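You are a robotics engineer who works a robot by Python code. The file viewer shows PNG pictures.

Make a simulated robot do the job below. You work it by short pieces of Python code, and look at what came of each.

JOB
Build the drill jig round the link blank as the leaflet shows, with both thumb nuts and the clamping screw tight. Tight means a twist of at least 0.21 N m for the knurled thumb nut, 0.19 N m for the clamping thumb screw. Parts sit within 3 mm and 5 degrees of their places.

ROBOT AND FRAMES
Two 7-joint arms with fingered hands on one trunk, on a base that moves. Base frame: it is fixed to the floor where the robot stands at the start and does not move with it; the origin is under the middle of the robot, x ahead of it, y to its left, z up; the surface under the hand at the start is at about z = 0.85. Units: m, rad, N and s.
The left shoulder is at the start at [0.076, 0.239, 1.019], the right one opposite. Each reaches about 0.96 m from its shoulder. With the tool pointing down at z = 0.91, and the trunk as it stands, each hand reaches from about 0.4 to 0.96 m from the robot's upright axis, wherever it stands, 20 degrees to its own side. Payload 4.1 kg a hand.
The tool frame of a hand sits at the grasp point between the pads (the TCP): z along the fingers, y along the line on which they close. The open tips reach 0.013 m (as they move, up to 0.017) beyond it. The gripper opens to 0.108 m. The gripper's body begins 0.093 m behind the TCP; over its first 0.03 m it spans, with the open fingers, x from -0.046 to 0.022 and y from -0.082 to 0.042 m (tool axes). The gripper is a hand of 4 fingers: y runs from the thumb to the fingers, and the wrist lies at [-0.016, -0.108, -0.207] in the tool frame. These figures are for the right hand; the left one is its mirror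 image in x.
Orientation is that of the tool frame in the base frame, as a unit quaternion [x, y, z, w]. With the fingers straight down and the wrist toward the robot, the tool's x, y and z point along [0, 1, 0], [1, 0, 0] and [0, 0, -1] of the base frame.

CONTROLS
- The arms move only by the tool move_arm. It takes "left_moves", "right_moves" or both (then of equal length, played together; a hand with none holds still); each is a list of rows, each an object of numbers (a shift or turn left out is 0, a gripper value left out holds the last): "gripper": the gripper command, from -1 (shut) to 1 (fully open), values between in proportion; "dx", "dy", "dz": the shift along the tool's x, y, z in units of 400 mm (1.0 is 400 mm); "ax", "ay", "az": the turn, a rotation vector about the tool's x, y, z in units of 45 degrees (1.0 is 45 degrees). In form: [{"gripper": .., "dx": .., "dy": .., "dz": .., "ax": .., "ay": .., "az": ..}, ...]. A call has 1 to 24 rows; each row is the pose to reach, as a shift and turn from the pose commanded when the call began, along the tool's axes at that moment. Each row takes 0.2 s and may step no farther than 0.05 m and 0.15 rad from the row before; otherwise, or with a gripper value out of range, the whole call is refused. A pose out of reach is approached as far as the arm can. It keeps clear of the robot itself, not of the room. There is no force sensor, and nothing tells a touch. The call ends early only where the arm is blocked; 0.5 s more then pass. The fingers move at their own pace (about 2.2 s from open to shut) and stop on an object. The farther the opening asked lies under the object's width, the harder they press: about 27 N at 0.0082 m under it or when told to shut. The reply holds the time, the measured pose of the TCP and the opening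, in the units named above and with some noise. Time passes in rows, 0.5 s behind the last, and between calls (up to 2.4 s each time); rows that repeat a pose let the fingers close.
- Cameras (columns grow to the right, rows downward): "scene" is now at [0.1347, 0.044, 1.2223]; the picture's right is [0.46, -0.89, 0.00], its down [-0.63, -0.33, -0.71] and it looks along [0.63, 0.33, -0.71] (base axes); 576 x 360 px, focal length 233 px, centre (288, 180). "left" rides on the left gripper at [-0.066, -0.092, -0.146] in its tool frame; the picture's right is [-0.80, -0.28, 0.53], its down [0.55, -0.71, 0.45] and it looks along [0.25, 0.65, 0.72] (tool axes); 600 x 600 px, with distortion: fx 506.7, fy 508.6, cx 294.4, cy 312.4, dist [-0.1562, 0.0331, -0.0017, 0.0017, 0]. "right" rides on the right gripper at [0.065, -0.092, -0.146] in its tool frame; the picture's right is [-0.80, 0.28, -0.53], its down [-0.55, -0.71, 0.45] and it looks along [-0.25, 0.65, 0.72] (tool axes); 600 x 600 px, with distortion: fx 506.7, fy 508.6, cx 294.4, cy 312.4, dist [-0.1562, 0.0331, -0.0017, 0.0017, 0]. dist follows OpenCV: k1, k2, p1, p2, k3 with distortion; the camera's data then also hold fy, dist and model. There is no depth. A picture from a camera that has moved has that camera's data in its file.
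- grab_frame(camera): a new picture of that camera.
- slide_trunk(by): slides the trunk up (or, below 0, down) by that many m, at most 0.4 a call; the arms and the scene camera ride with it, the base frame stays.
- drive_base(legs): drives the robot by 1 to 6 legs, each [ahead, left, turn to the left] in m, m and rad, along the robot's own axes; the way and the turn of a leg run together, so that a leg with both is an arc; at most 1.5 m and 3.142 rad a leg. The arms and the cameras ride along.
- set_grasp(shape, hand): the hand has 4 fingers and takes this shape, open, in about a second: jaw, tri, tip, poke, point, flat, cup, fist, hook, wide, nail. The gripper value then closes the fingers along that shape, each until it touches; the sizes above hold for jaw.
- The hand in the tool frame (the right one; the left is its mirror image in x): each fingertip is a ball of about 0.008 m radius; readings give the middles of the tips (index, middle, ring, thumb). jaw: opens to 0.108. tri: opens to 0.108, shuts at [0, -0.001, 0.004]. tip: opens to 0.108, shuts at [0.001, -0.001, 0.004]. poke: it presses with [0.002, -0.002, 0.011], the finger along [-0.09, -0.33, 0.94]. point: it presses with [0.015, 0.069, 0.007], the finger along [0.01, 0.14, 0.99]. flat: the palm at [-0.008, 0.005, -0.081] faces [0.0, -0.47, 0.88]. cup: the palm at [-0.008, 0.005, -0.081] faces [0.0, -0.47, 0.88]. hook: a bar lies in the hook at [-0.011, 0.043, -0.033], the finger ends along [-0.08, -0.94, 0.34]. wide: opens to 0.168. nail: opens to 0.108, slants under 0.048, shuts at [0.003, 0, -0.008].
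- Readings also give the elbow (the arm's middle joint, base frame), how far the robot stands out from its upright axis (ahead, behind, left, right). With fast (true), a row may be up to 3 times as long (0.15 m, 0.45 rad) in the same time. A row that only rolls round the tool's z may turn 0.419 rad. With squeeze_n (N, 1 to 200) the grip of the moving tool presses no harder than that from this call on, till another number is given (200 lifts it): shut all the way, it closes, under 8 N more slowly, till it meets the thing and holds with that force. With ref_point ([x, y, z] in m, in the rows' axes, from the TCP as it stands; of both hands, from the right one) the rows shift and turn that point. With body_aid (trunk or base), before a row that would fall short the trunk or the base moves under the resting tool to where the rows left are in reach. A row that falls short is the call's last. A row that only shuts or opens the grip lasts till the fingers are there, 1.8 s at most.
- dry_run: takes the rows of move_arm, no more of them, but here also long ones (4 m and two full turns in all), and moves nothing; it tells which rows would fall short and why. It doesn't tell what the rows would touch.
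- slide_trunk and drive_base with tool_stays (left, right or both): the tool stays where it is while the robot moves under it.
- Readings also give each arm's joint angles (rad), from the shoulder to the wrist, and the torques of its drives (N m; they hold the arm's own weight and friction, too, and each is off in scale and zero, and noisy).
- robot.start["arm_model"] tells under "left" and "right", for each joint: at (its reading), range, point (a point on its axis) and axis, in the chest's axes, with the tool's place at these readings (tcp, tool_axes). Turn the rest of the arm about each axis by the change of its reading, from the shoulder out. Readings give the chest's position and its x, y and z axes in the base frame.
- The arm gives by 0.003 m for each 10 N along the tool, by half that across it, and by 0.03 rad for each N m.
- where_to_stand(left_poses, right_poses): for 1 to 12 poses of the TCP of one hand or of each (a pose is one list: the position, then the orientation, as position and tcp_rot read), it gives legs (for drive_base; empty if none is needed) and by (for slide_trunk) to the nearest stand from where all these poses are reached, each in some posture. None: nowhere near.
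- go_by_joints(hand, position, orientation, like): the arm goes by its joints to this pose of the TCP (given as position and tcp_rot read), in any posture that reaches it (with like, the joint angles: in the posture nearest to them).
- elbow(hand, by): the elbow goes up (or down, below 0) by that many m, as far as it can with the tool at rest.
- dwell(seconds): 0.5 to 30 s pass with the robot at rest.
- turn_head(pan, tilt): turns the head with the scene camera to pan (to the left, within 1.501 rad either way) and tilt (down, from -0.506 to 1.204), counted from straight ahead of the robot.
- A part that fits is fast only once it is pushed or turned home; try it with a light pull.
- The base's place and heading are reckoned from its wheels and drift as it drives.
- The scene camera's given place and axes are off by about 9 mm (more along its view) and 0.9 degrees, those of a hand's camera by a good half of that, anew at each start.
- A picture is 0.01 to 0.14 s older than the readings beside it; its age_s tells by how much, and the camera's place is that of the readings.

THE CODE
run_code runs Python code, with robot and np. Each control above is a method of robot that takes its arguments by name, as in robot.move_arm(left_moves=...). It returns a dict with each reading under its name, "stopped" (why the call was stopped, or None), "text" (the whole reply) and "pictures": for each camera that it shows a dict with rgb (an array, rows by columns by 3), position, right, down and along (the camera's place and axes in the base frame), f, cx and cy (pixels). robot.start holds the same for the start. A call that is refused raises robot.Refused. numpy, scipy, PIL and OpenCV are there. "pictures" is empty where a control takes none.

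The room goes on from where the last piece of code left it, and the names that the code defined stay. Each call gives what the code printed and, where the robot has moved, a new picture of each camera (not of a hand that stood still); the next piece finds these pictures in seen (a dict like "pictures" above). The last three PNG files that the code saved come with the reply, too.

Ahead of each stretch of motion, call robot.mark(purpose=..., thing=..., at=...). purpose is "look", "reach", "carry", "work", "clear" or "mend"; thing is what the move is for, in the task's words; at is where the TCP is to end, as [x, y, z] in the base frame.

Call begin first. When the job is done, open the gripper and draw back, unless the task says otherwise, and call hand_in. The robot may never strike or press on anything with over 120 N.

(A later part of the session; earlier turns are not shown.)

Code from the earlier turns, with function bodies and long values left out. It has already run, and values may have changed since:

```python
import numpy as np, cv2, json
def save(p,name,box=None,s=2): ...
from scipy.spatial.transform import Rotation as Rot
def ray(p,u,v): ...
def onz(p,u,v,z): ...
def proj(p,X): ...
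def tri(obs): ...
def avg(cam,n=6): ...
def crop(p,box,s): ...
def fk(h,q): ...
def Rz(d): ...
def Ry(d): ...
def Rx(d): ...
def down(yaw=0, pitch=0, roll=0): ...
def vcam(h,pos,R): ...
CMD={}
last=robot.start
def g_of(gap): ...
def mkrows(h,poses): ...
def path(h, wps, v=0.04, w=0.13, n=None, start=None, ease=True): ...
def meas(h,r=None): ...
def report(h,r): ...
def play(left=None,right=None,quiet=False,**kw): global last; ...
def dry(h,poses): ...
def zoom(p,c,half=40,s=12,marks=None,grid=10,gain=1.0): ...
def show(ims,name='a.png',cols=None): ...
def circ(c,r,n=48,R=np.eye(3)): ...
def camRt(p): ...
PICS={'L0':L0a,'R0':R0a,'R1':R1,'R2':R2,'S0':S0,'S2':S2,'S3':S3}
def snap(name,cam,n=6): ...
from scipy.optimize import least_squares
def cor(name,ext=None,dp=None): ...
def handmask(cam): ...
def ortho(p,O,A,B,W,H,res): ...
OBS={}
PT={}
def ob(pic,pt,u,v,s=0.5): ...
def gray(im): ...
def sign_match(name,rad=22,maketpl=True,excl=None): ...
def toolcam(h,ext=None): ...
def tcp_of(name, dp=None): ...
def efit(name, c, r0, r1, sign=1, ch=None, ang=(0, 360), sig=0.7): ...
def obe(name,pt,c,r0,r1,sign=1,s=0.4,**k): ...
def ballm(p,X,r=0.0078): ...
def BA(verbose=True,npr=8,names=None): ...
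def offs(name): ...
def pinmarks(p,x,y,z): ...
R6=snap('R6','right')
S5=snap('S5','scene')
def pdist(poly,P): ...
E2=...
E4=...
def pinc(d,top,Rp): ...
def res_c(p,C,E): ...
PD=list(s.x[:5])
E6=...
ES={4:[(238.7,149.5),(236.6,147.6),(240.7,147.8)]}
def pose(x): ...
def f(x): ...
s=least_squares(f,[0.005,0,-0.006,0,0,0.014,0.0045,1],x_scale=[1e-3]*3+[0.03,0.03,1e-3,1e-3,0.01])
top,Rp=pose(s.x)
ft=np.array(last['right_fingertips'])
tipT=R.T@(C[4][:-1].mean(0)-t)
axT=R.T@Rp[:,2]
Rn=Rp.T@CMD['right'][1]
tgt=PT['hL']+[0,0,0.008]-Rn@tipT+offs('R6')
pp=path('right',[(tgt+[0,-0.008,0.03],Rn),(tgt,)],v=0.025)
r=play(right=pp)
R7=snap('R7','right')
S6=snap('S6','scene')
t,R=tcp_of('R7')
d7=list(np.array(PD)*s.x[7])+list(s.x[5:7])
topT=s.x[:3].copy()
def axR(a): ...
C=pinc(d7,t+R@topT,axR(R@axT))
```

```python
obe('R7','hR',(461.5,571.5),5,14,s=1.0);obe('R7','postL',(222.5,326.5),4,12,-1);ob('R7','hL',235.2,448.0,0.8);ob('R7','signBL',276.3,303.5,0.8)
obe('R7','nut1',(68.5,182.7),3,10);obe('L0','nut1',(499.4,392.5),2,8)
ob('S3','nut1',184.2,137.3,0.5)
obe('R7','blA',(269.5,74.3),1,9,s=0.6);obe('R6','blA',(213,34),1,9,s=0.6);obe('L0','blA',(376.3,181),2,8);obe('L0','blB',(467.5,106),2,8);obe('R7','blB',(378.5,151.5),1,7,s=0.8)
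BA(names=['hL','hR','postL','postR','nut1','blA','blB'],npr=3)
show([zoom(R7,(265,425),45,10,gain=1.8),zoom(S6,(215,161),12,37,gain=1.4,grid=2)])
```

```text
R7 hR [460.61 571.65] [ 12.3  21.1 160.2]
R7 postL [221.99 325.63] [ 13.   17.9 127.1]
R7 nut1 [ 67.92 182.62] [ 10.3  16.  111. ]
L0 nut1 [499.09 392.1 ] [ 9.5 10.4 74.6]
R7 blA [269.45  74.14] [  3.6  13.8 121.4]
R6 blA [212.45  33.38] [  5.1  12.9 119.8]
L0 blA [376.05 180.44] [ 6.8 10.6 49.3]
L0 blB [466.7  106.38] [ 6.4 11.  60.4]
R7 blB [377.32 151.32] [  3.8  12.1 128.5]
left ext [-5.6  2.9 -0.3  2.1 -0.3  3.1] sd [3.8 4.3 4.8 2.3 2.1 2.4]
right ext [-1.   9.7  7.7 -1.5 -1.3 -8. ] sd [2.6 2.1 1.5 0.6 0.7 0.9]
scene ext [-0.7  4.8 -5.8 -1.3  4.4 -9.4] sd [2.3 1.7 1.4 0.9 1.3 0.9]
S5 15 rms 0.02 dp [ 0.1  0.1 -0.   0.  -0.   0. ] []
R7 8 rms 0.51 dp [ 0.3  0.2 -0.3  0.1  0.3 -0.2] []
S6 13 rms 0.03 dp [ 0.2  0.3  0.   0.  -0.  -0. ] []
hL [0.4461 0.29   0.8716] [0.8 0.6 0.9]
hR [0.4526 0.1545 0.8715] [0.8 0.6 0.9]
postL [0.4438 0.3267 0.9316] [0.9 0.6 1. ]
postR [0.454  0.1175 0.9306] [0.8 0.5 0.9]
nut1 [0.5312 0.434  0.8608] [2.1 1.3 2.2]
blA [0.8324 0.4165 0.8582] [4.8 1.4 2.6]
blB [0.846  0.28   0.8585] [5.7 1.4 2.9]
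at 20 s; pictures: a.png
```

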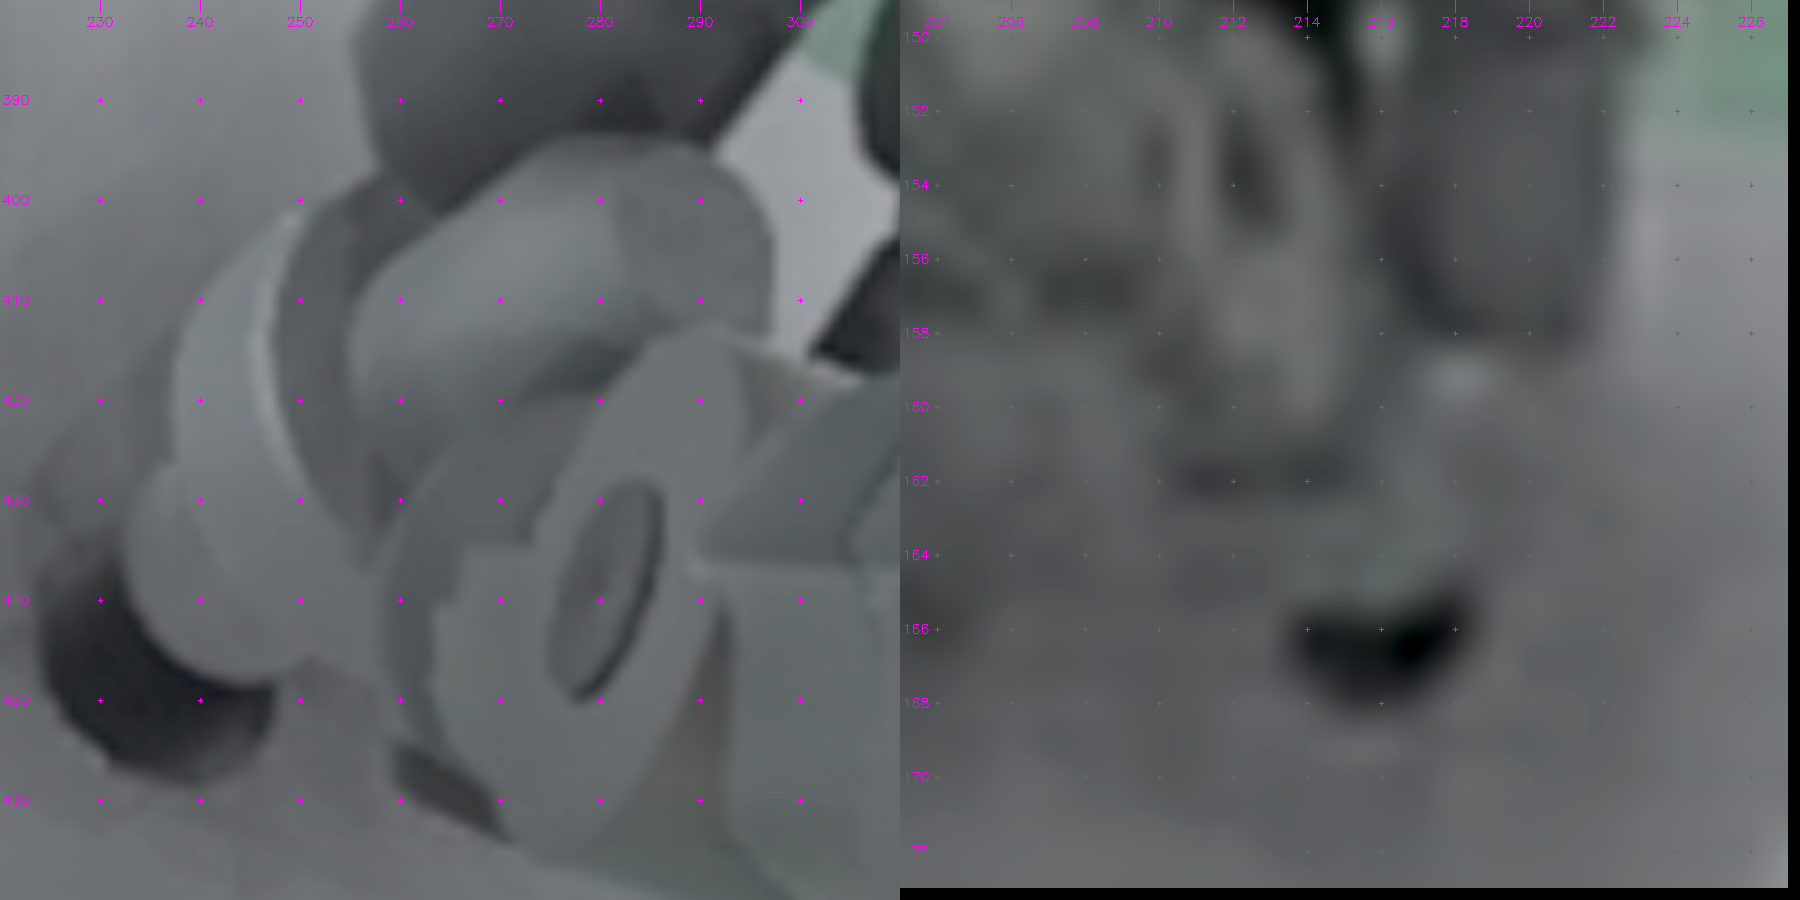

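```python
X,e=tri([(cor('R7'),242.6,437.7),(cor('S6'),215.7,164.0)]);print(X,e,(X-PT['hL'])*1e3)
t,R=tcp_of('R7');print('tip in tool',R.T@(X-t))
for dz in (0.004,0.006,0.008,0.010): 
    Y=onz(cor('R7'),242.6,437.7,PT['hL'][2]+dz);print(dz,(Y-PT['hL'])*1e3,proj(cor('S6'),Y),R.T@(Y-t))
print(proj(cor('S6'),PT['hL']),proj(cor('R7'),PT['hL']))
E7={0:[(281.5,400),(297.3,406),(288,394.5),(285,409)],1:[(254.7,414.5),(257,407),(256.3,421)],2:[(245.5,414),(249,402),(247.5,425),(257,397.3)],3:[(237.2,420),(239.5,411),(238.5,428),(257,447.7)],4:[(232.3,435),(245,448.2),(236.5,444.5),(234.5,428.5),(251,445.7)]}
def f(x):
    top,Rp=pose(x);d=list(np.array(PD)*x[7]);C=pinc(d+[x[5],x[6]],top,Rp)
    tip=C[4][:-1].mean(0)
    return np.concatenate([res_c(cor('R7'),C,E7)/0.5,(proj(cor('S6'),tip)-[215.7,164.0])/0.4,[(x[5]-0.014)/0.001,(x[6]-0.0048)/0.0002,(x[2]+0.005)/0.002,(x[7]-0.98)/0.015]])
s7=least_squares(f,s.x,x_scale=[1e-3]*3+[0.03,0.03,1e-3,1e-3,0.01]);print(s7.x*1e3,np.round(s7.fun,1))
top,Rp=pose(s7.x);C=pinc(list(np.array(PD)*s7.x[7])+list(s7.x[5:7]),top,Rp);tip=C[4][:-1].mean(0);print('tip-hole',(tip-PT['hL'])*1e3,'tilt',np.degrees(s7.x[3:5]))
```

```text
[0.4472 0.2903 0.8785] [array([-0.2,  0.2]), array([ 0. , -0.1])] [1.1201 0.3093 6.9343]
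tip in tool [ 0.0033 -0.0022  0.0354]
0.004 [ 3.2687 -0.5026  4.    ] [216.8229 164.3888] [ 0.0022 -0.0005  0.0385]
0.006 [1.9053 0.0222 6.    ] [216.1105 164.0629] [ 0.0029 -0.0016  0.0364]
0.008 [0.5419 0.5469 8.    ] [215.3918 163.7341] [ 0.0037 -0.0026  0.0343]
0.01 [-0.8215  1.0716 10.    ] [214.6668 163.4025] [ 0.0044 -0.0037  0.0322]
[216.2633 166.625 ] [234.7937 446.4684]
[  4.5077   0.4692  -2.4782  25.8501 -49.7266  13.9928   4.9454 976.0789] [-1.1  0.2 -0.7 -0.6  0.8  2.2 -0.5  0.7  0.7  1.5 -2.  -0.5 -0.1 -1.2 -0.6  0.   0.  -0.3  0.3  0.6 -0.2 -0.8 -0.   0.7  1.3 -0.3]
tip-hole [1.2133 0.4894 7.6015] tilt [ 1.4811 -2.8491]
at 20 s; pictures: none, as the robot has not moved
```

```python
def about(h,pivot_tool,dpos,dR=np.eye(3),base=None):
    # pose after moving the tool-frame pivot by dpos and turning by dR (base axes) about it
    p,R,g=base or CMD[h];Rn=dR@R;return (p+R@pivot_tool+np.array(dpos)-Rn@pivot_tool,Rn,g)
tipT=np.array([0.0031,-0.0018,0.036]);dR=Rot.from_rotvec(np.radians([-0.7,1.4,0])).as_matrix()
e0=np.array([1.6,0.2,6.5])
pp=[about('right',tipT,(np.array(o)-e0)*1e-3,dR) for o in ([-1.2,0.6,3.5],[-0.6,0.3,1.2],[0,0,-0.5],[0.2,0,-2.5],[0,0,-5])]
r=play(right=pp);print(r['right_fingertips'])
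R8=snap('R8','right');S7=snap('S7','scene')
show([zoom(R8,(265,425),45,10,gain=1.8,marks=[(proj(cor('R8'),circ(PT['hL'],0.006)),(0,255,0))]),zoom(S7,(215,161),12,37,gain=1.4,grid=2)])
```

```text
right t 21.3 pos [0.4451 0.2855 0.904 ] err mm [ 1.4 -1.9 -0.1] rot err deg [-0.2  0.1  0.1] gap 0.0001 
   q [2.03, 0.049, -1.306, 1.466, -1.948, 1.56, -1.356] tau [18.88, 16.02, 14.1, -3.19, -0.2, -0.3, 0.26] stopped None
[[0.0098, 0.0082, 0.0048], [-0.0101, -0.0014, 0.0005], [-0.0272, -0.0049, -0.0709], [0.0006, -0.0117, 0.0028]]
at 21 s; pictures: scene, right, a.png
```

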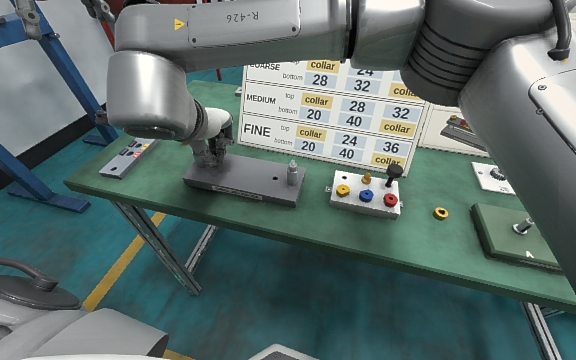

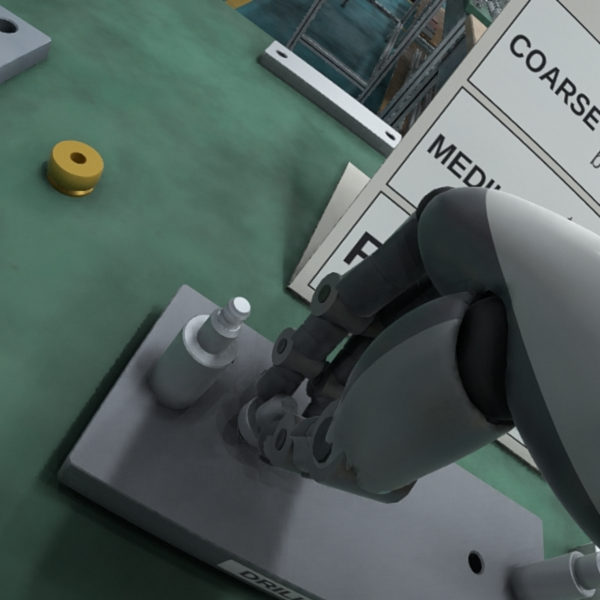

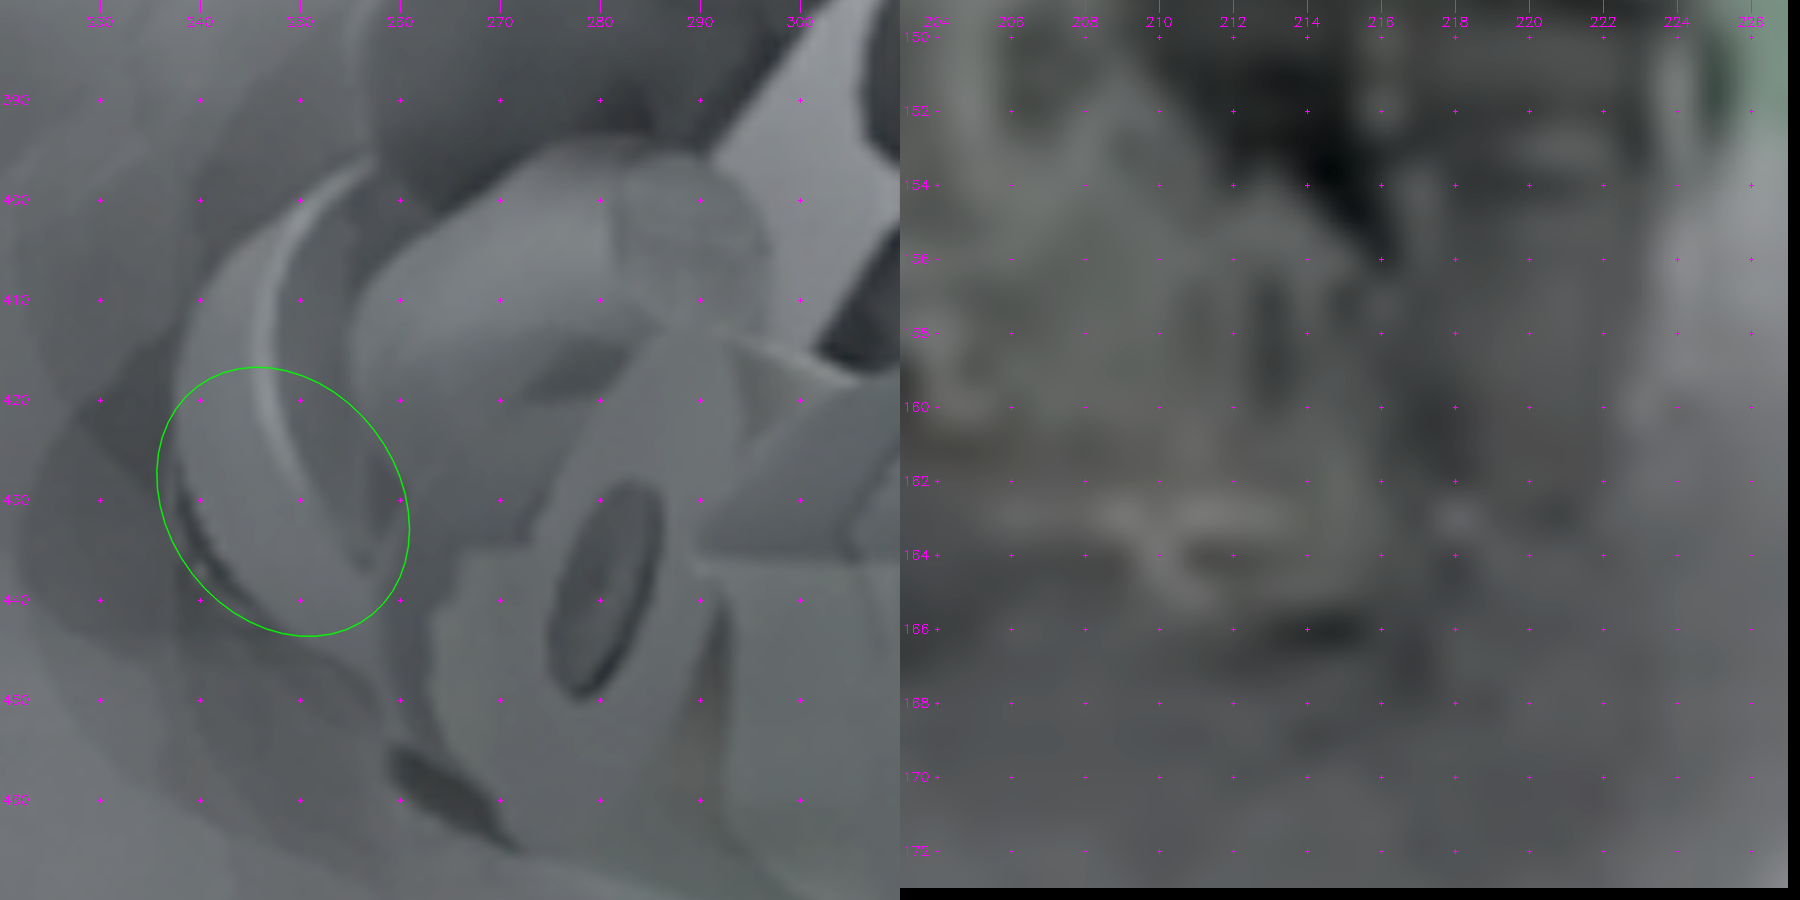

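```python
def force(h,r1,r0):
    # outer force on the TCP from the change in joint torques (base axes)
    f,Rf,pts,axs=fk(h,r1[h+'_joint angles']);C=np.array(r1['chest axes']).T
    J=np.array([np.cross(a,f-p) for a,p in zip(axs,pts)]);d=np.array(r1[h+'_joint torques'])-r0[h+'_joint torques']
    w=1/np.array([0.7,0.7,0.6,0.35,0.1,0.1,0.05])
    F=np.linalg.lstsq(J*w[:,None],d*w,rcond=None)[0];return np.round(-C@F,1)
def camerr(name):
    t,R=tcp_of(name);return np.round((t-PICS[name]['cmd'][0])*1e3,1)
robot.mark(purpose="work",thing="round locating pin",at=[0.444,0.287,0.893])
r0=last
pp=[about('right',tipT,[0,0,-d*1e-3]) for d in (3,6,8.5,10.5,12)]
r=play(right=pp);print(r['right_fingertips'],force('right',r,r0))
R9=snap('R9','right');S8=snap('S8','scene');print([camerr(k) for k in ('R7','R8','R9')])
top=PT['hL']+[0,0,0.0238];C=pinc(PD+[0.014,0.005],top,np.eye(3))
show([zoom(R9,(265,425),45,10,gain=1.8),zoom(R9,(265,425),45,10,gain=1.8,marks=[proj(cor('R9'),c) for c in C[:4]])])
```

```text
right t 22.8 pos [0.4445 0.2853 0.8935] err mm [ 0.8 -2.1  1.4] rot err deg [ 0.  -0.1 -0.1] gap 0.0001 
   q [2.019, 0.042, -1.319, 1.473, -1.962, 1.553, -1.339] tau [16.87, 12.31, 12.61, -1.89, 0.59, -0.6, 0.14] stopped None
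[[0.011, 0.0084, 0.0052], [-0.0114, -0.0053, 0.0003], [-0.0272, -0.0049, -0.0709], [0.0011, -0.0095, 0.0034]] [ 1.4 -0.6  6.7]
[array([ 1.3, -2.1, -1.7]), array([-0.4, -2.3, -1.6]), array([-0.3, -2.8,  1.3])]
at 23 s; pictures: scene, right, a.png
```

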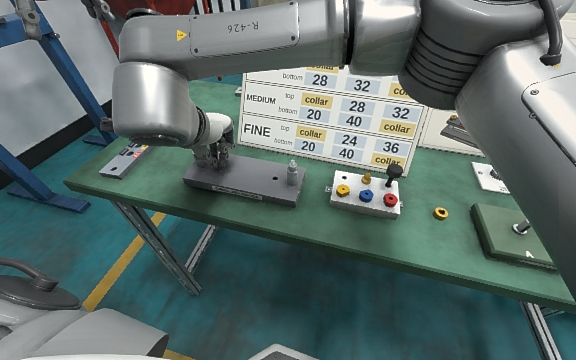

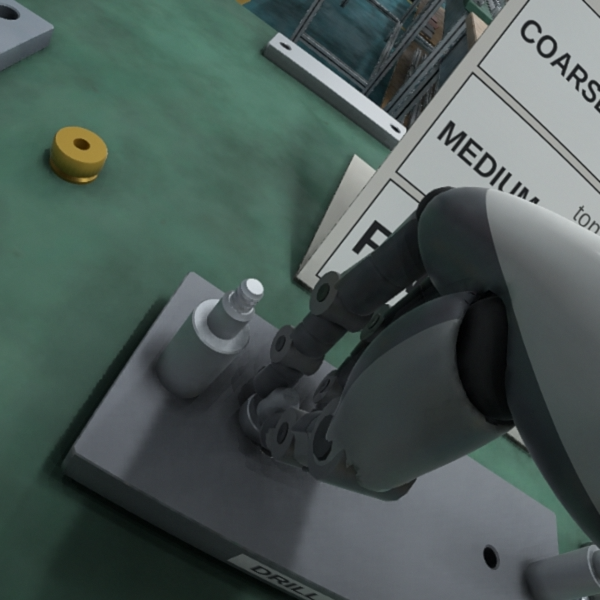

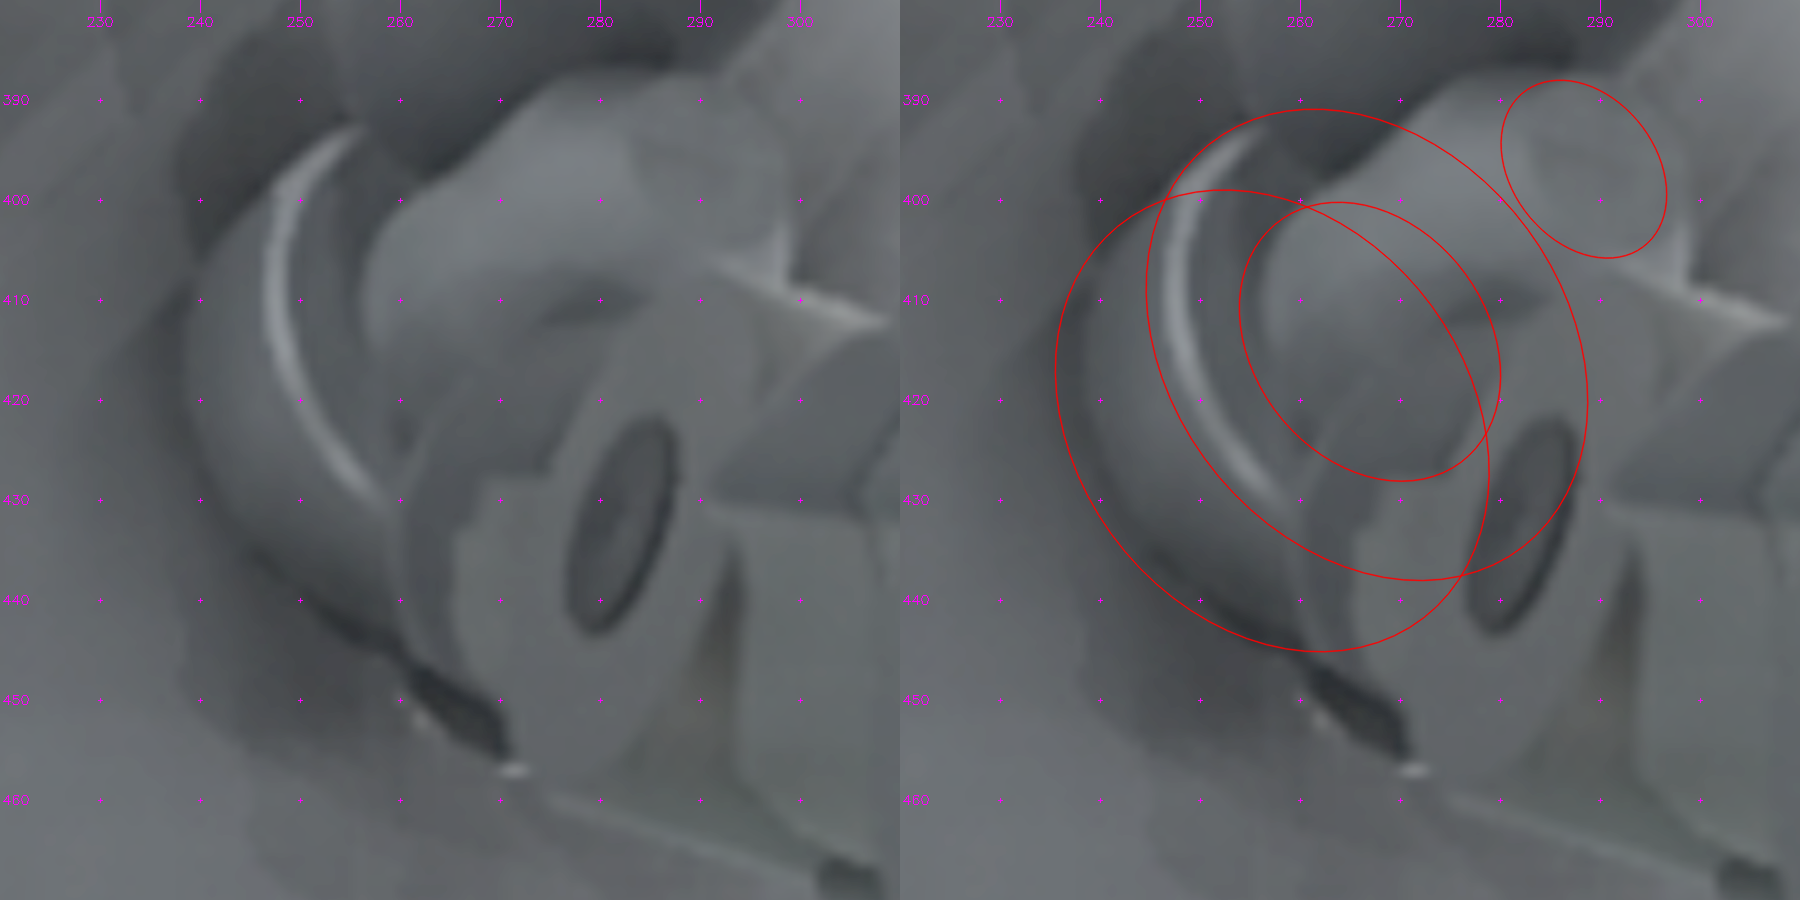

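```python
def track(src,dst,pt,half=9,rad=7,s=0.35,thr=0.8,normal=(0,0,1.)):
    # carry an observation to another picture by a template warped over the plane at the point
    pa,pb=cor(src),cor(dst);u,v,_=OBS[(src,pt)];X=PT[pt] if pt in PT else None
    n=np.array(normal,float);o,d=ray(pa,u,v);X0=o+d*((X-o)@n)/(d@n);c=proj(pb,X0)
    H,W=pb['rgb'].shape[:2]
    if not(half+rad<c[0]<W-half-rad-1 and half+rad<c[1]<H-half-rad-1): return None
    e1=np.cross(n,[0.3,1,0.1]);e1/=np.linalg.norm(e1);e2=np.cross(n,e1)
    Q=X0+0.004*np.array([0*e1,e1,e2]);A=cv2.getAffineTransform((proj(pb,Q)-c).astype(np.float32),proj(pa,Q).astype(np.float32))
    k=4;gx,gy=np.meshgrid(np.arange(-half*k,half*k+1)/k,np.arange(-half*k,half*k+1)/k)
    ga=pa['rgb'].astype(np.float32).mean(2);gb=pb['rgb'].astype(np.float32).mean(2)
    T=cv2.remap(ga,(A[0,0]*gx+A[0,1]*gy+A[0,2]).astype(np.float32),(A[1,0]*gx+A[1,1]*gy+A[1,2]).astype(np.float32),cv2.INTER_CUBIC)
    m=(half+rad)*k;gx,gy=np.meshgrid(np.arange(-m,m+1)/k,np.arange(-m,m+1)/k)
    I=cv2.remap(gb,(gx+c[0]).astype(np.float32),(gy+c[1]).astype(np.float32),cv2.INTER_CUBIC)
    cc=cv2.matchTemplate(I,T,cv2.TM_CCOEFF_NORMED);j,i=np.unravel_index(cc.argmax(),cc.shape)
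    if cc[j,i]<thr or min(i,j)==0 or max(i,j)==cc.shape[0]-1: return None
    uv=c+np.array([i/k-rad,j/k-rad]);ob(dst,pt,*uv,s);return np.round(uv-c,1),round(float(cc[j,i]),2)
for a,b in (('R7','R8'),('R8','R9')):
    print(sign_match(b),[(k,track(a,b,k,half=11)) for k in ('postL','hR','nut1','blA','blB','signBL') if (a,k) in OBS])
BA(names=['hL','postL','nut1','blA'],npr=3)
top=PT['hL']+[0,0,0.0238];C=pinc(list(np.array(PD)*0.985)+[0.014,0.005],top,np.eye(3))
show([zoom(R9,(265,425),45,10,gain=1.8,marks=[proj(cor('R9'),c) for c in C[:4]])])
print([camerr(k) for k in ('R7','R8','R9')])
```

```text
1 [('postL', (array([0., 1.]), 0.99)), ('hR', (array([0.8, 1.8]), 1.0)), ('nut1', (array([0.5, 0.2]), 1.0)), ('blA', (array([1., 0.]), 0.99)), ('blB', (array([1.8, 0.5]), 0.96)), ('signBL', (array([0.8, 0.5]), 0.99))]
0 [('postL', (array([ 1.2, -1.5]), 1.0)), ('hR', (array([ 1. , -0.8]), 1.0)), ('nut1', (array([ 0.5, -1.8]), 1.0)), ('blA', (array([ 0.5, -1. ]), 1.0)), ('blB', (array([ 0.5, -1. ]), 0.99)), ('signBL', (array([ 0.8, -1. ]), 0.99))]
left ext [-5.4  4.1  1.   2.5 -0.2  3.2] sd [3.7 4.2 4.4 2.2 2.  2.2]
right ext [-1.3  8.8  7.3 -1.4 -1.4 -8.1] sd [2.5 1.9 1.3 0.6 0.7 0.9]
scene ext [-0.1  4.1 -6.  -1.   4.8 -9.5] sd [2.2 1.7 1.3 0.9 1.2 0.9]
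S6 13 rms 0.03 dp [ 0.1  0.2 -0.   0.  -0.  -0. ] []
R8 7 rms 0.10 dp [ 0.3 -1.  -0.6  0.2 -0.2  0.1] []
R9 6 rms 0.07 dp [-0.6 -0.8 -1.  -0.2  0.1  0.4] []
hL [0.446  0.29   0.8716] [0.8 0.5 0.9]
postL [0.4437 0.3267 0.9318] [0.8 0.5 0.9]
nut1 [0.5299 0.4334 0.8621] [1.9 1.1 1.8]
blA [0.8294 0.4155 0.8596] [3.9 1.1 2. ]
[array([ 1.1, -2.1, -1.6]), array([-0.1, -2.2, -1.6]), array([-0.2, -2.8,  0.8])]
at 23 s; pictures: a.png
```

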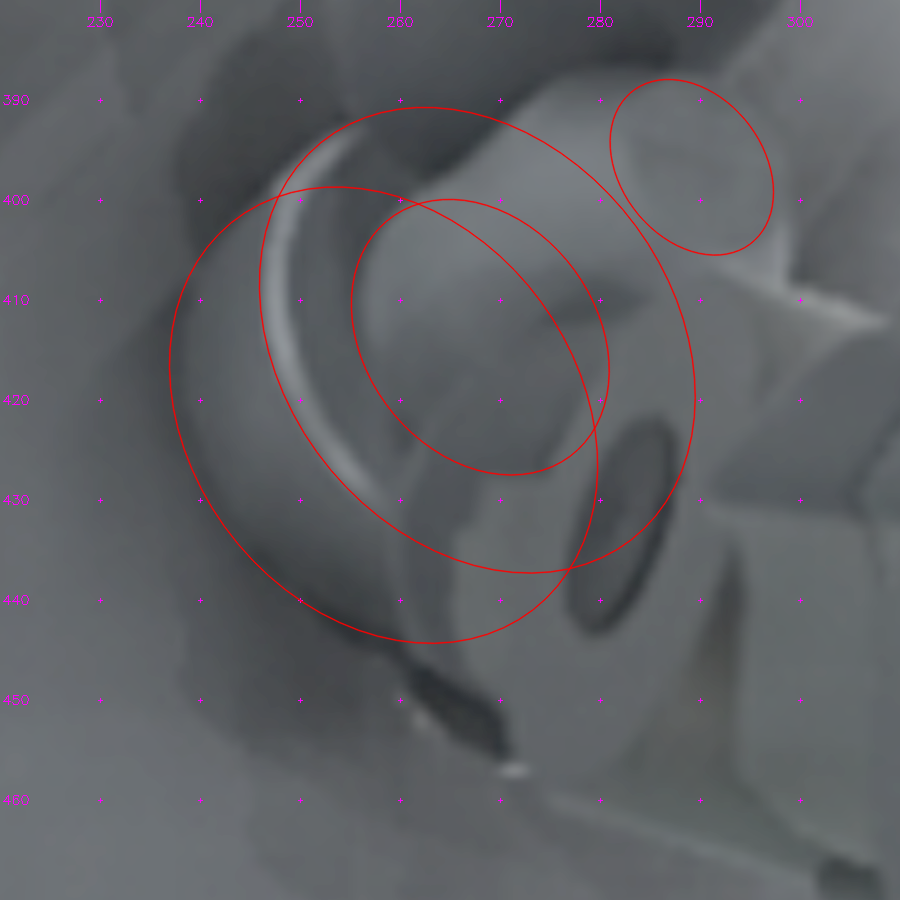

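```python
base9=list(CMD['right'])
pp=[about('right',tipT,[0,0,-d*1e-3]) for d in (2.5,5,6)]
r=play(right=pp);print(r['right_fingertips'],force('right',r,r0))
R10=snap('R10','right')
print([(k,track('R9','R10',k,half=11)) for k in ('postL','hR','nut1','blA','blB','signBL')]);BA(verbose=False);print(camerr('R10'))
top=PT['hL']+[0,0,0.0238];C=pinc(list(np.array(PD)*0.985)+[0.014,0.005],top,np.eye(3))
show([zoom(R10,(265,425),45,10,gain=1.8,marks=[proj(cor('R10'),c) for c in C[:4]])])
```

```text
right t 23.9 pos [0.4436 0.2851 0.8936] err mm [-0.1 -2.3  7.5] rot err deg [ 0.3 -0.4  0. ] gap 0.0001 
   q [2.018, 0.042, -1.321, 1.475, -1.965, 1.55, -1.333] tau [12.8, 8.05, 6.82, -1.31, 1.25, -0.04, -0.27] stopped None
[[0.0102, 0.0101, 0.0065], [-0.0114, -0.0053, 0.0003], [-0.0272, -0.0049, -0.0709], [0.0011, -0.0095, 0.0034]] [-1.4  1.8 21.1]
[('postL', (array([-6. ,  0.8]), 1.0)), ('hR', (array([-5. , -0.8]), 1.0)), ('nut1', (array([-2.2,  1. ]), 1.0)), ('blA', (array([-1.2,  0.5]), 1.0)), ('blB', (array([-1.5,  0.2]), 0.99)), ('signBL', (array([-3. ,  0.2]), 0.99))]
[-0.7 -2.1  5.5]
at 24 s; pictures: scene, a.png
```

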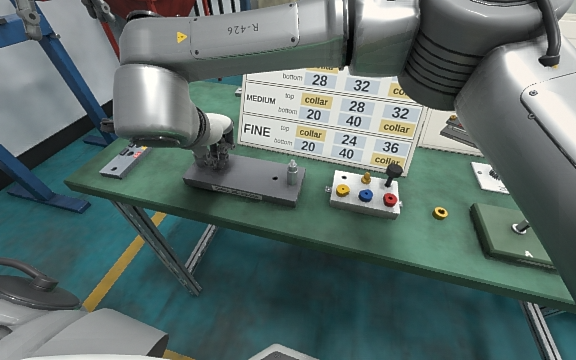

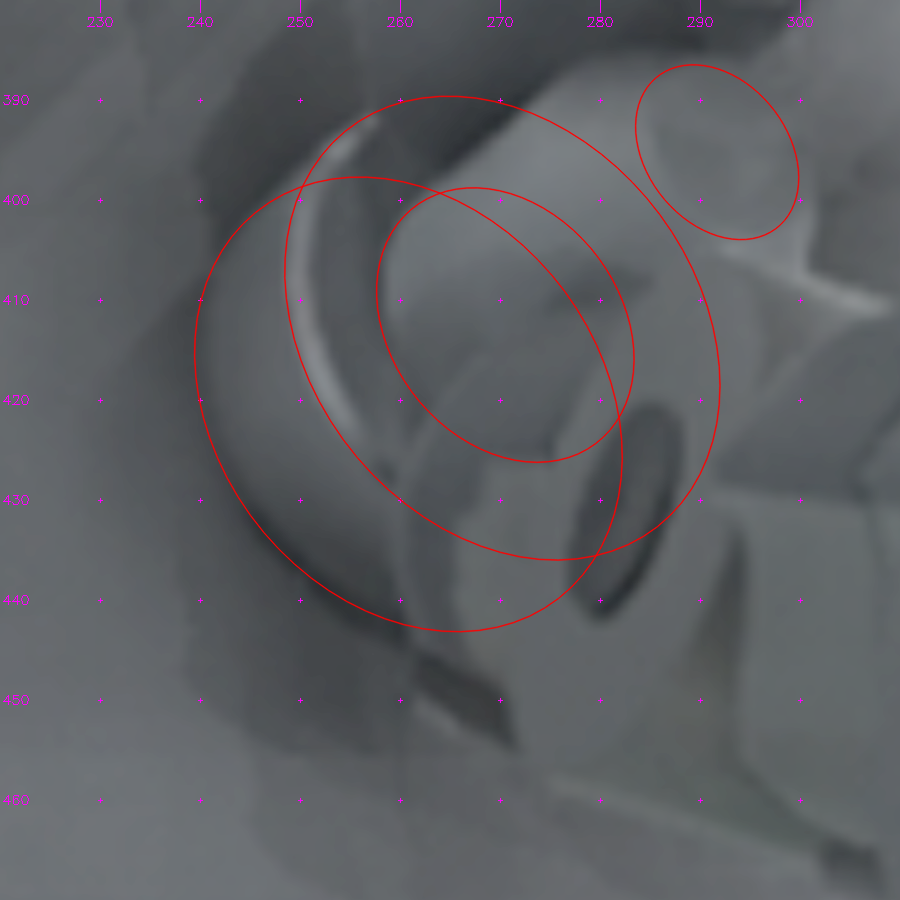

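```python
pp=[about('right',tipT,[0,0,d*1e-3]) for d in (4,7,9)]
r=play(right=pp);print(r['right_fingertips'],force('right',r,r0))
R11=snap('R11','right')
print([(k,track('R9','R11',k,half=11)) for k in ('postL','hR','nut1','blA','blB','signBL')]);BA(verbose=False);print(camerr('R11'))
top=PT['hL']+[0,0,0.0238];C=pinc(list(np.array(PD)*0.985)+[0.014,0.005],top,np.eye(3))
show([zoom(R11,(265,425),45,10,gain=1.8,marks=[proj(cor('R11'),c) for c in C[:4]])])
```

```text
right t 25.0 pos [0.4434 0.2858 0.8954] err mm [-0.3 -1.6  0.3] rot err deg [-0.1 -0.1 -0.1] gap 0.0001 
   q [2.023, 0.044, -1.319, 1.473, -1.957, 1.555, -1.34] tau [19.26, 14.66, 14.72, -2.46, 0.32, -0.27, 0.15] stopped None
[[0.0107, 0.0088, 0.0055], [-0.0086, -0.0053, 0.0002], [-0.0272, -0.0049, -0.0709], [0.0006, -0.0096, 0.003]] [ 2.4  1.  -0.5]
[('postL', (array([-1.2, -1.5]), 1.0)), ('hR', (array([-1. , -0.2]), 1.0)), ('nut1', (array([-0.2, -1.8]), 1.0)), ('blA', (array([ 0.5, -1.2]), 1.0)), ('blB', (array([ 0.8, -0.8]), 0.99)), ('signBL', (array([-0.2, -1. ]), 0.99))]
[-0.7 -1.8 -1.6]
at 25 s; pictures: scene, a.png
```

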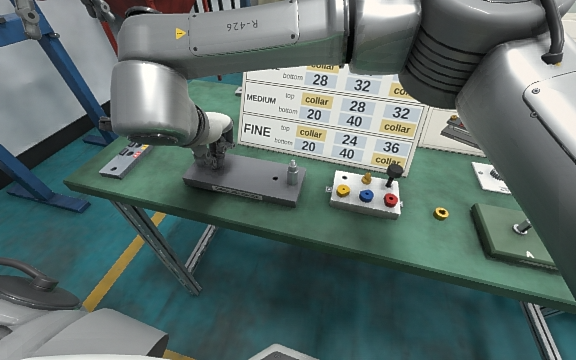

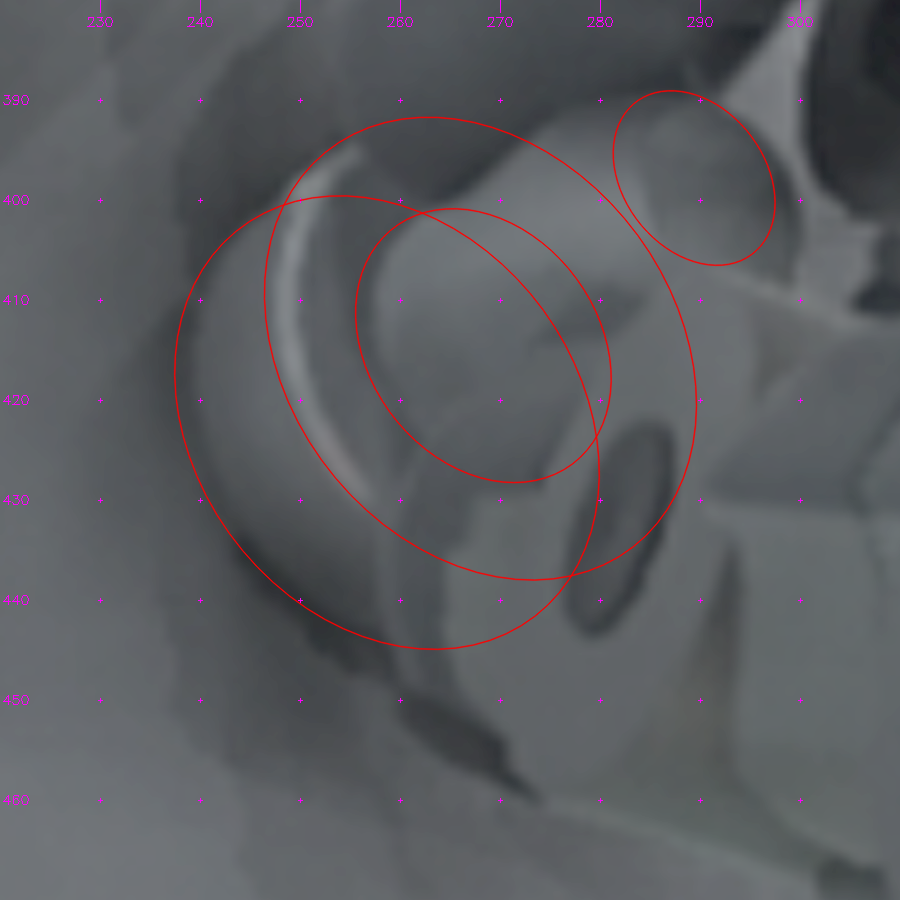

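```python
pp=[about('right',tipT,[0,0,d*1e-3]) for d in (1.5,2.5)]
r=play(right=pp);print(r['right_fingertips'],force('right',r,r0))
R12=snap('R12','right')
print([(k,track('R9','R12',k,half=11)) for k in ('postL','hR','nut1','blA','blB','signBL')]);BA(verbose=False);print(camerr('R12'))
top=PT['hL']+[0,0,0.0238];C=pinc(list(np.array(PD)*0.985)+[0.014,0.005],top,np.eye(3))
show([zoom(R12,(265,425),45,10,gain=1.8,marks=[proj(cor('R12'),c) for c in C[:4]])])
```

```text
right t 25.9 pos [0.4437 0.2893 0.8955] err mm [-0.   1.9 -2.1] rot err deg [-0.1  0.1  0.1] gap 0.0001 
   q [2.023, 0.044, -1.318, 1.47, -1.957, 1.552, -1.344] tau [19.58, 16.95, 14.45, -2.69, 0.41, 0.88, -0.06] stopped None
[[0.0041, 0.01, 0.004], [-0.0101, -0.0069, 0.0005], [-0.0272, -0.0049, -0.0709], [0.0018, -0.0115, 0.0032]] [ 2.2  6.1 -3.3]
[('postL', (array([-4.8,  3.2]), 1.0)), ('hR', (array([-3.2,  2. ]), 1.0)), ('nut1', (array([-2.5,  2. ]), 1.0)), ('blA', (array([-1.5,  0.8]), 0.99)), ('blB', (array([-1.,  1.]), 0.98)), ('signBL', (array([-2.5,  1.8]), 0.99))]
[-0.2 -0.3 -3.5]
at 26 s; pictures: scene, a.png
```

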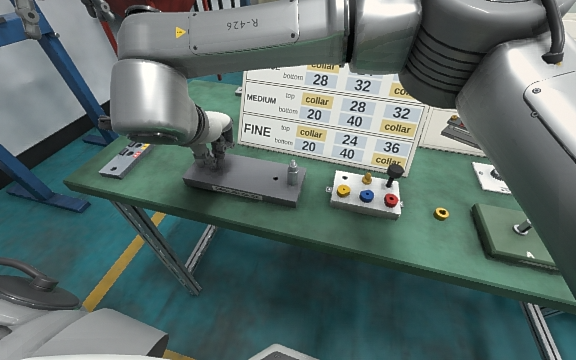

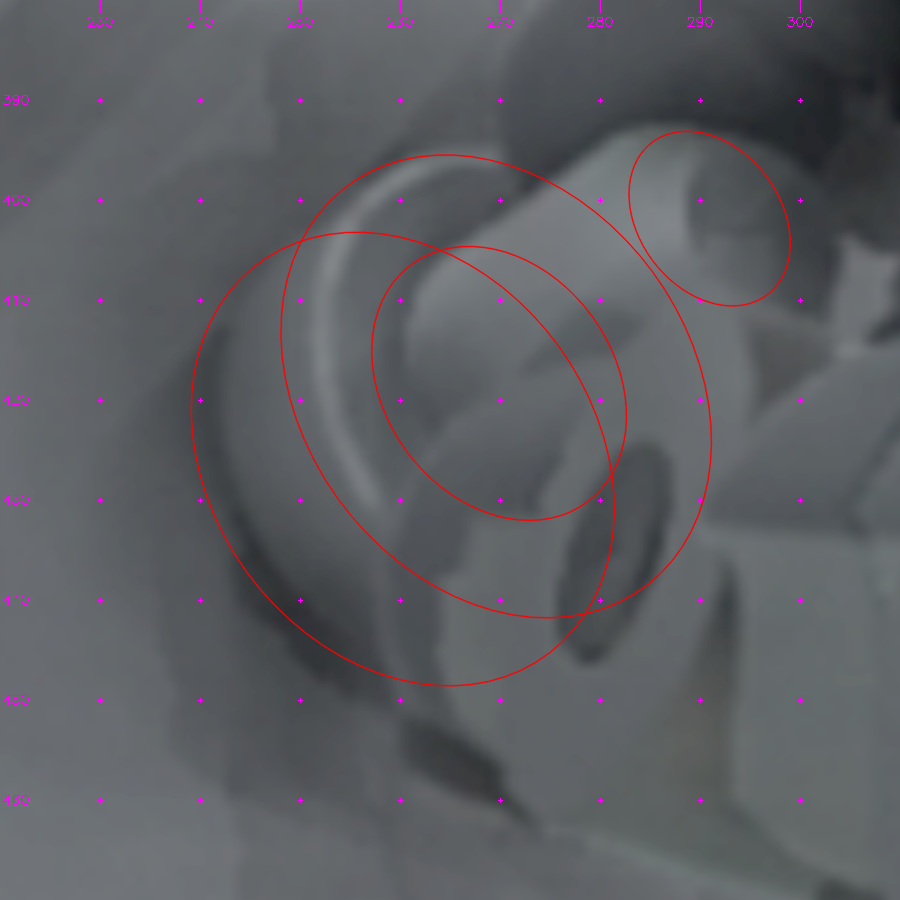

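```python
robot.mark(purpose="clear",thing="round locating pin",at=[0.452,0.25,0.955])
p,R,g=about('right',tipT,[0,0,-0.004])
pp=[(p,R,-1.0),(p,R,g_of(0.026))]
pp+=path('right',[(p+[0,-0.003,0.03],),((0.452,0.25,0.96),down(8))],start=pp[-1],v=0.025)
r=play(right=pp)
R13=snap('R13','right');print(sign_match('R13'))
print([(k,track('R6','R13',k,half=11)) for k in ('postL','postR','hR','blA','signBL')]);BA(verbose=False);print(camerr('R13'))
top=PT['hL']+[0,0,0.0238];C=pinc(list(np.array(PD)*0.985)+[0.014,0.005],top,np.eye(3))
show([zoom(R13,proj(cor('R13'),top-[0,0,0.012]),40,11,gain=1.3,marks=[proj(cor('R13'),c) for c in C[:4]]),zoom(R13,proj(cor('R13'),top-[0,0,0.012]),40,11,gain=1.3)])
```

```text
right t 28.6 pos [0.452  0.2491 0.9611] err mm [ 0.  -0.9  1.1] rot err deg [ 0.2 -0.2  0.1] gap 0.0254 
   q [2.04, 0.188, -1.234, 1.489, -1.812, 1.578, -1.539] tau [20.53, 14.41, 13.71, -3.85, -0.12, -0.41, 0.2] stopped None
1
[('postL', (array([-0.8,  0.2]), 0.97)), ('postR', (array([-0.2,  0.2]), 0.85)), ('hR', (array([0., 0.]), 1.0)), ('blA', (array([-0.2,  0.2]), 0.99)), ('signBL', (array([-0.2,  0.5]), 0.99))]
[-1.5 -2.2 -1. ]
at 29 s; pictures: scene, right, a.png
```

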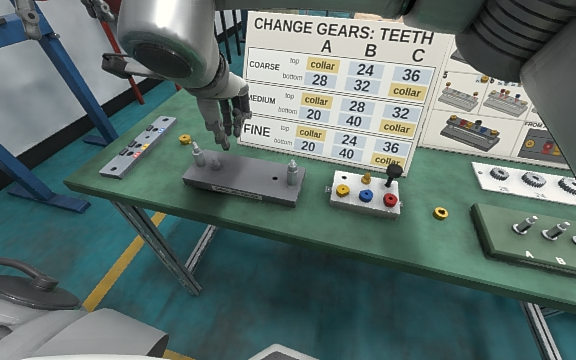

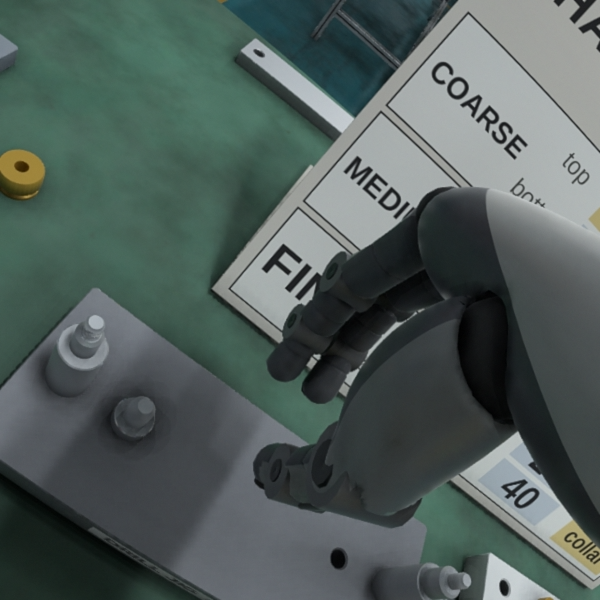

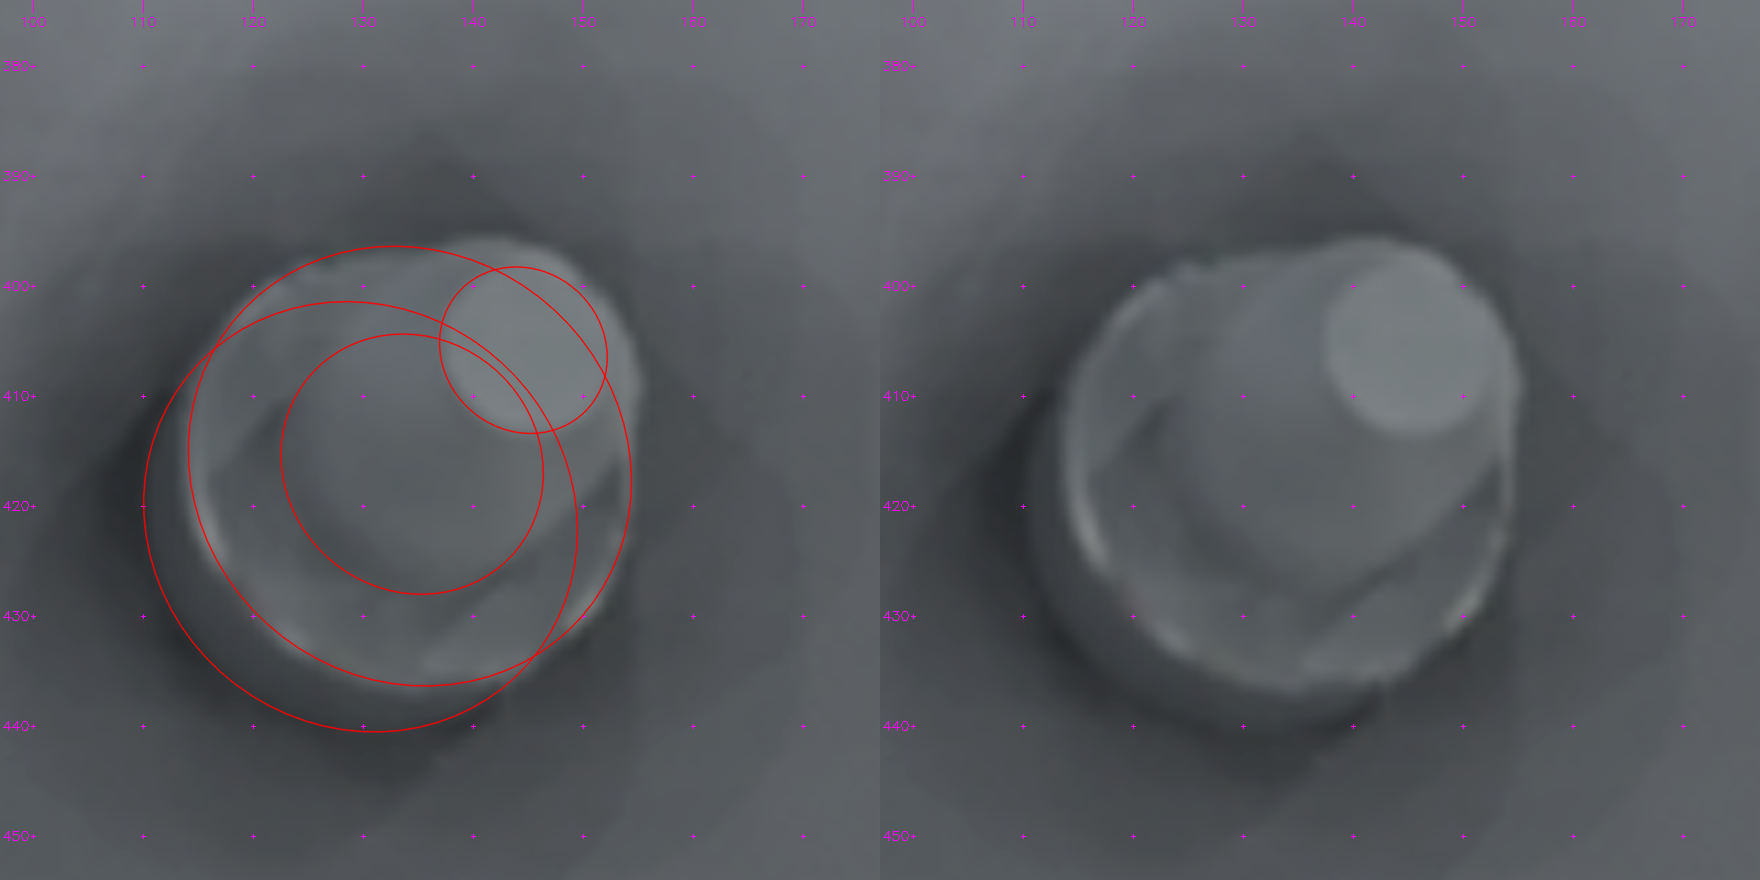

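```python
zt=PT['pinR'][2];D0=onz(cor('R2'),206.0,391.3,zt);print(zt,D0,onz(cor('R2'),202,387,zt),onz(cor('R2'),209.3,396.3,zt))
def diam(top,az,a,b,land=0.0008):
    P=np.array([[a,land],[0,b],[-a,land],[-a,-land],[0,-b],[a,-land],[a,land]]);return np.array(top)+np.c_[P,np.zeros(7)]@Rz(az).T
def dmarks(p,top,az,Rp=np.eye(3)):
    top=np.array(top);L=[diam([0,0,0],az,0.0036,0.0018),diam([0,0,-0.004],az,0.006,0.003),diam([0,0,-0.016],az,0.006,0.003),circ([0,0,-0.016],0.0099),circ([0,0,-0.0237],0.0099)]
    return [proj(p,top+l@Rp.T) for l in L]
ims=[]
for k in ('R2','R3','R6'):
    p=cor(k);c=proj(p,D0-[0,0,0.012]);ims.append(zoom(p,c,28,10,gain=1.3))
for k in ('R2','R3','R6'):
    p=cor(k);c=proj(p,D0-[0,0,0.012]);ims.append(zoom(p,c,28,10,gain=1.3,marks=dmarks(p,D0,70)))
show(ims,cols=3)
```

```text
0.8898543925824527 [ 0.5072 -0.0304  0.8899] [ 0.5083 -0.0272  0.8899] [ 0.5056 -0.0334  0.8899]
at 29 s; pictures: a.png
```

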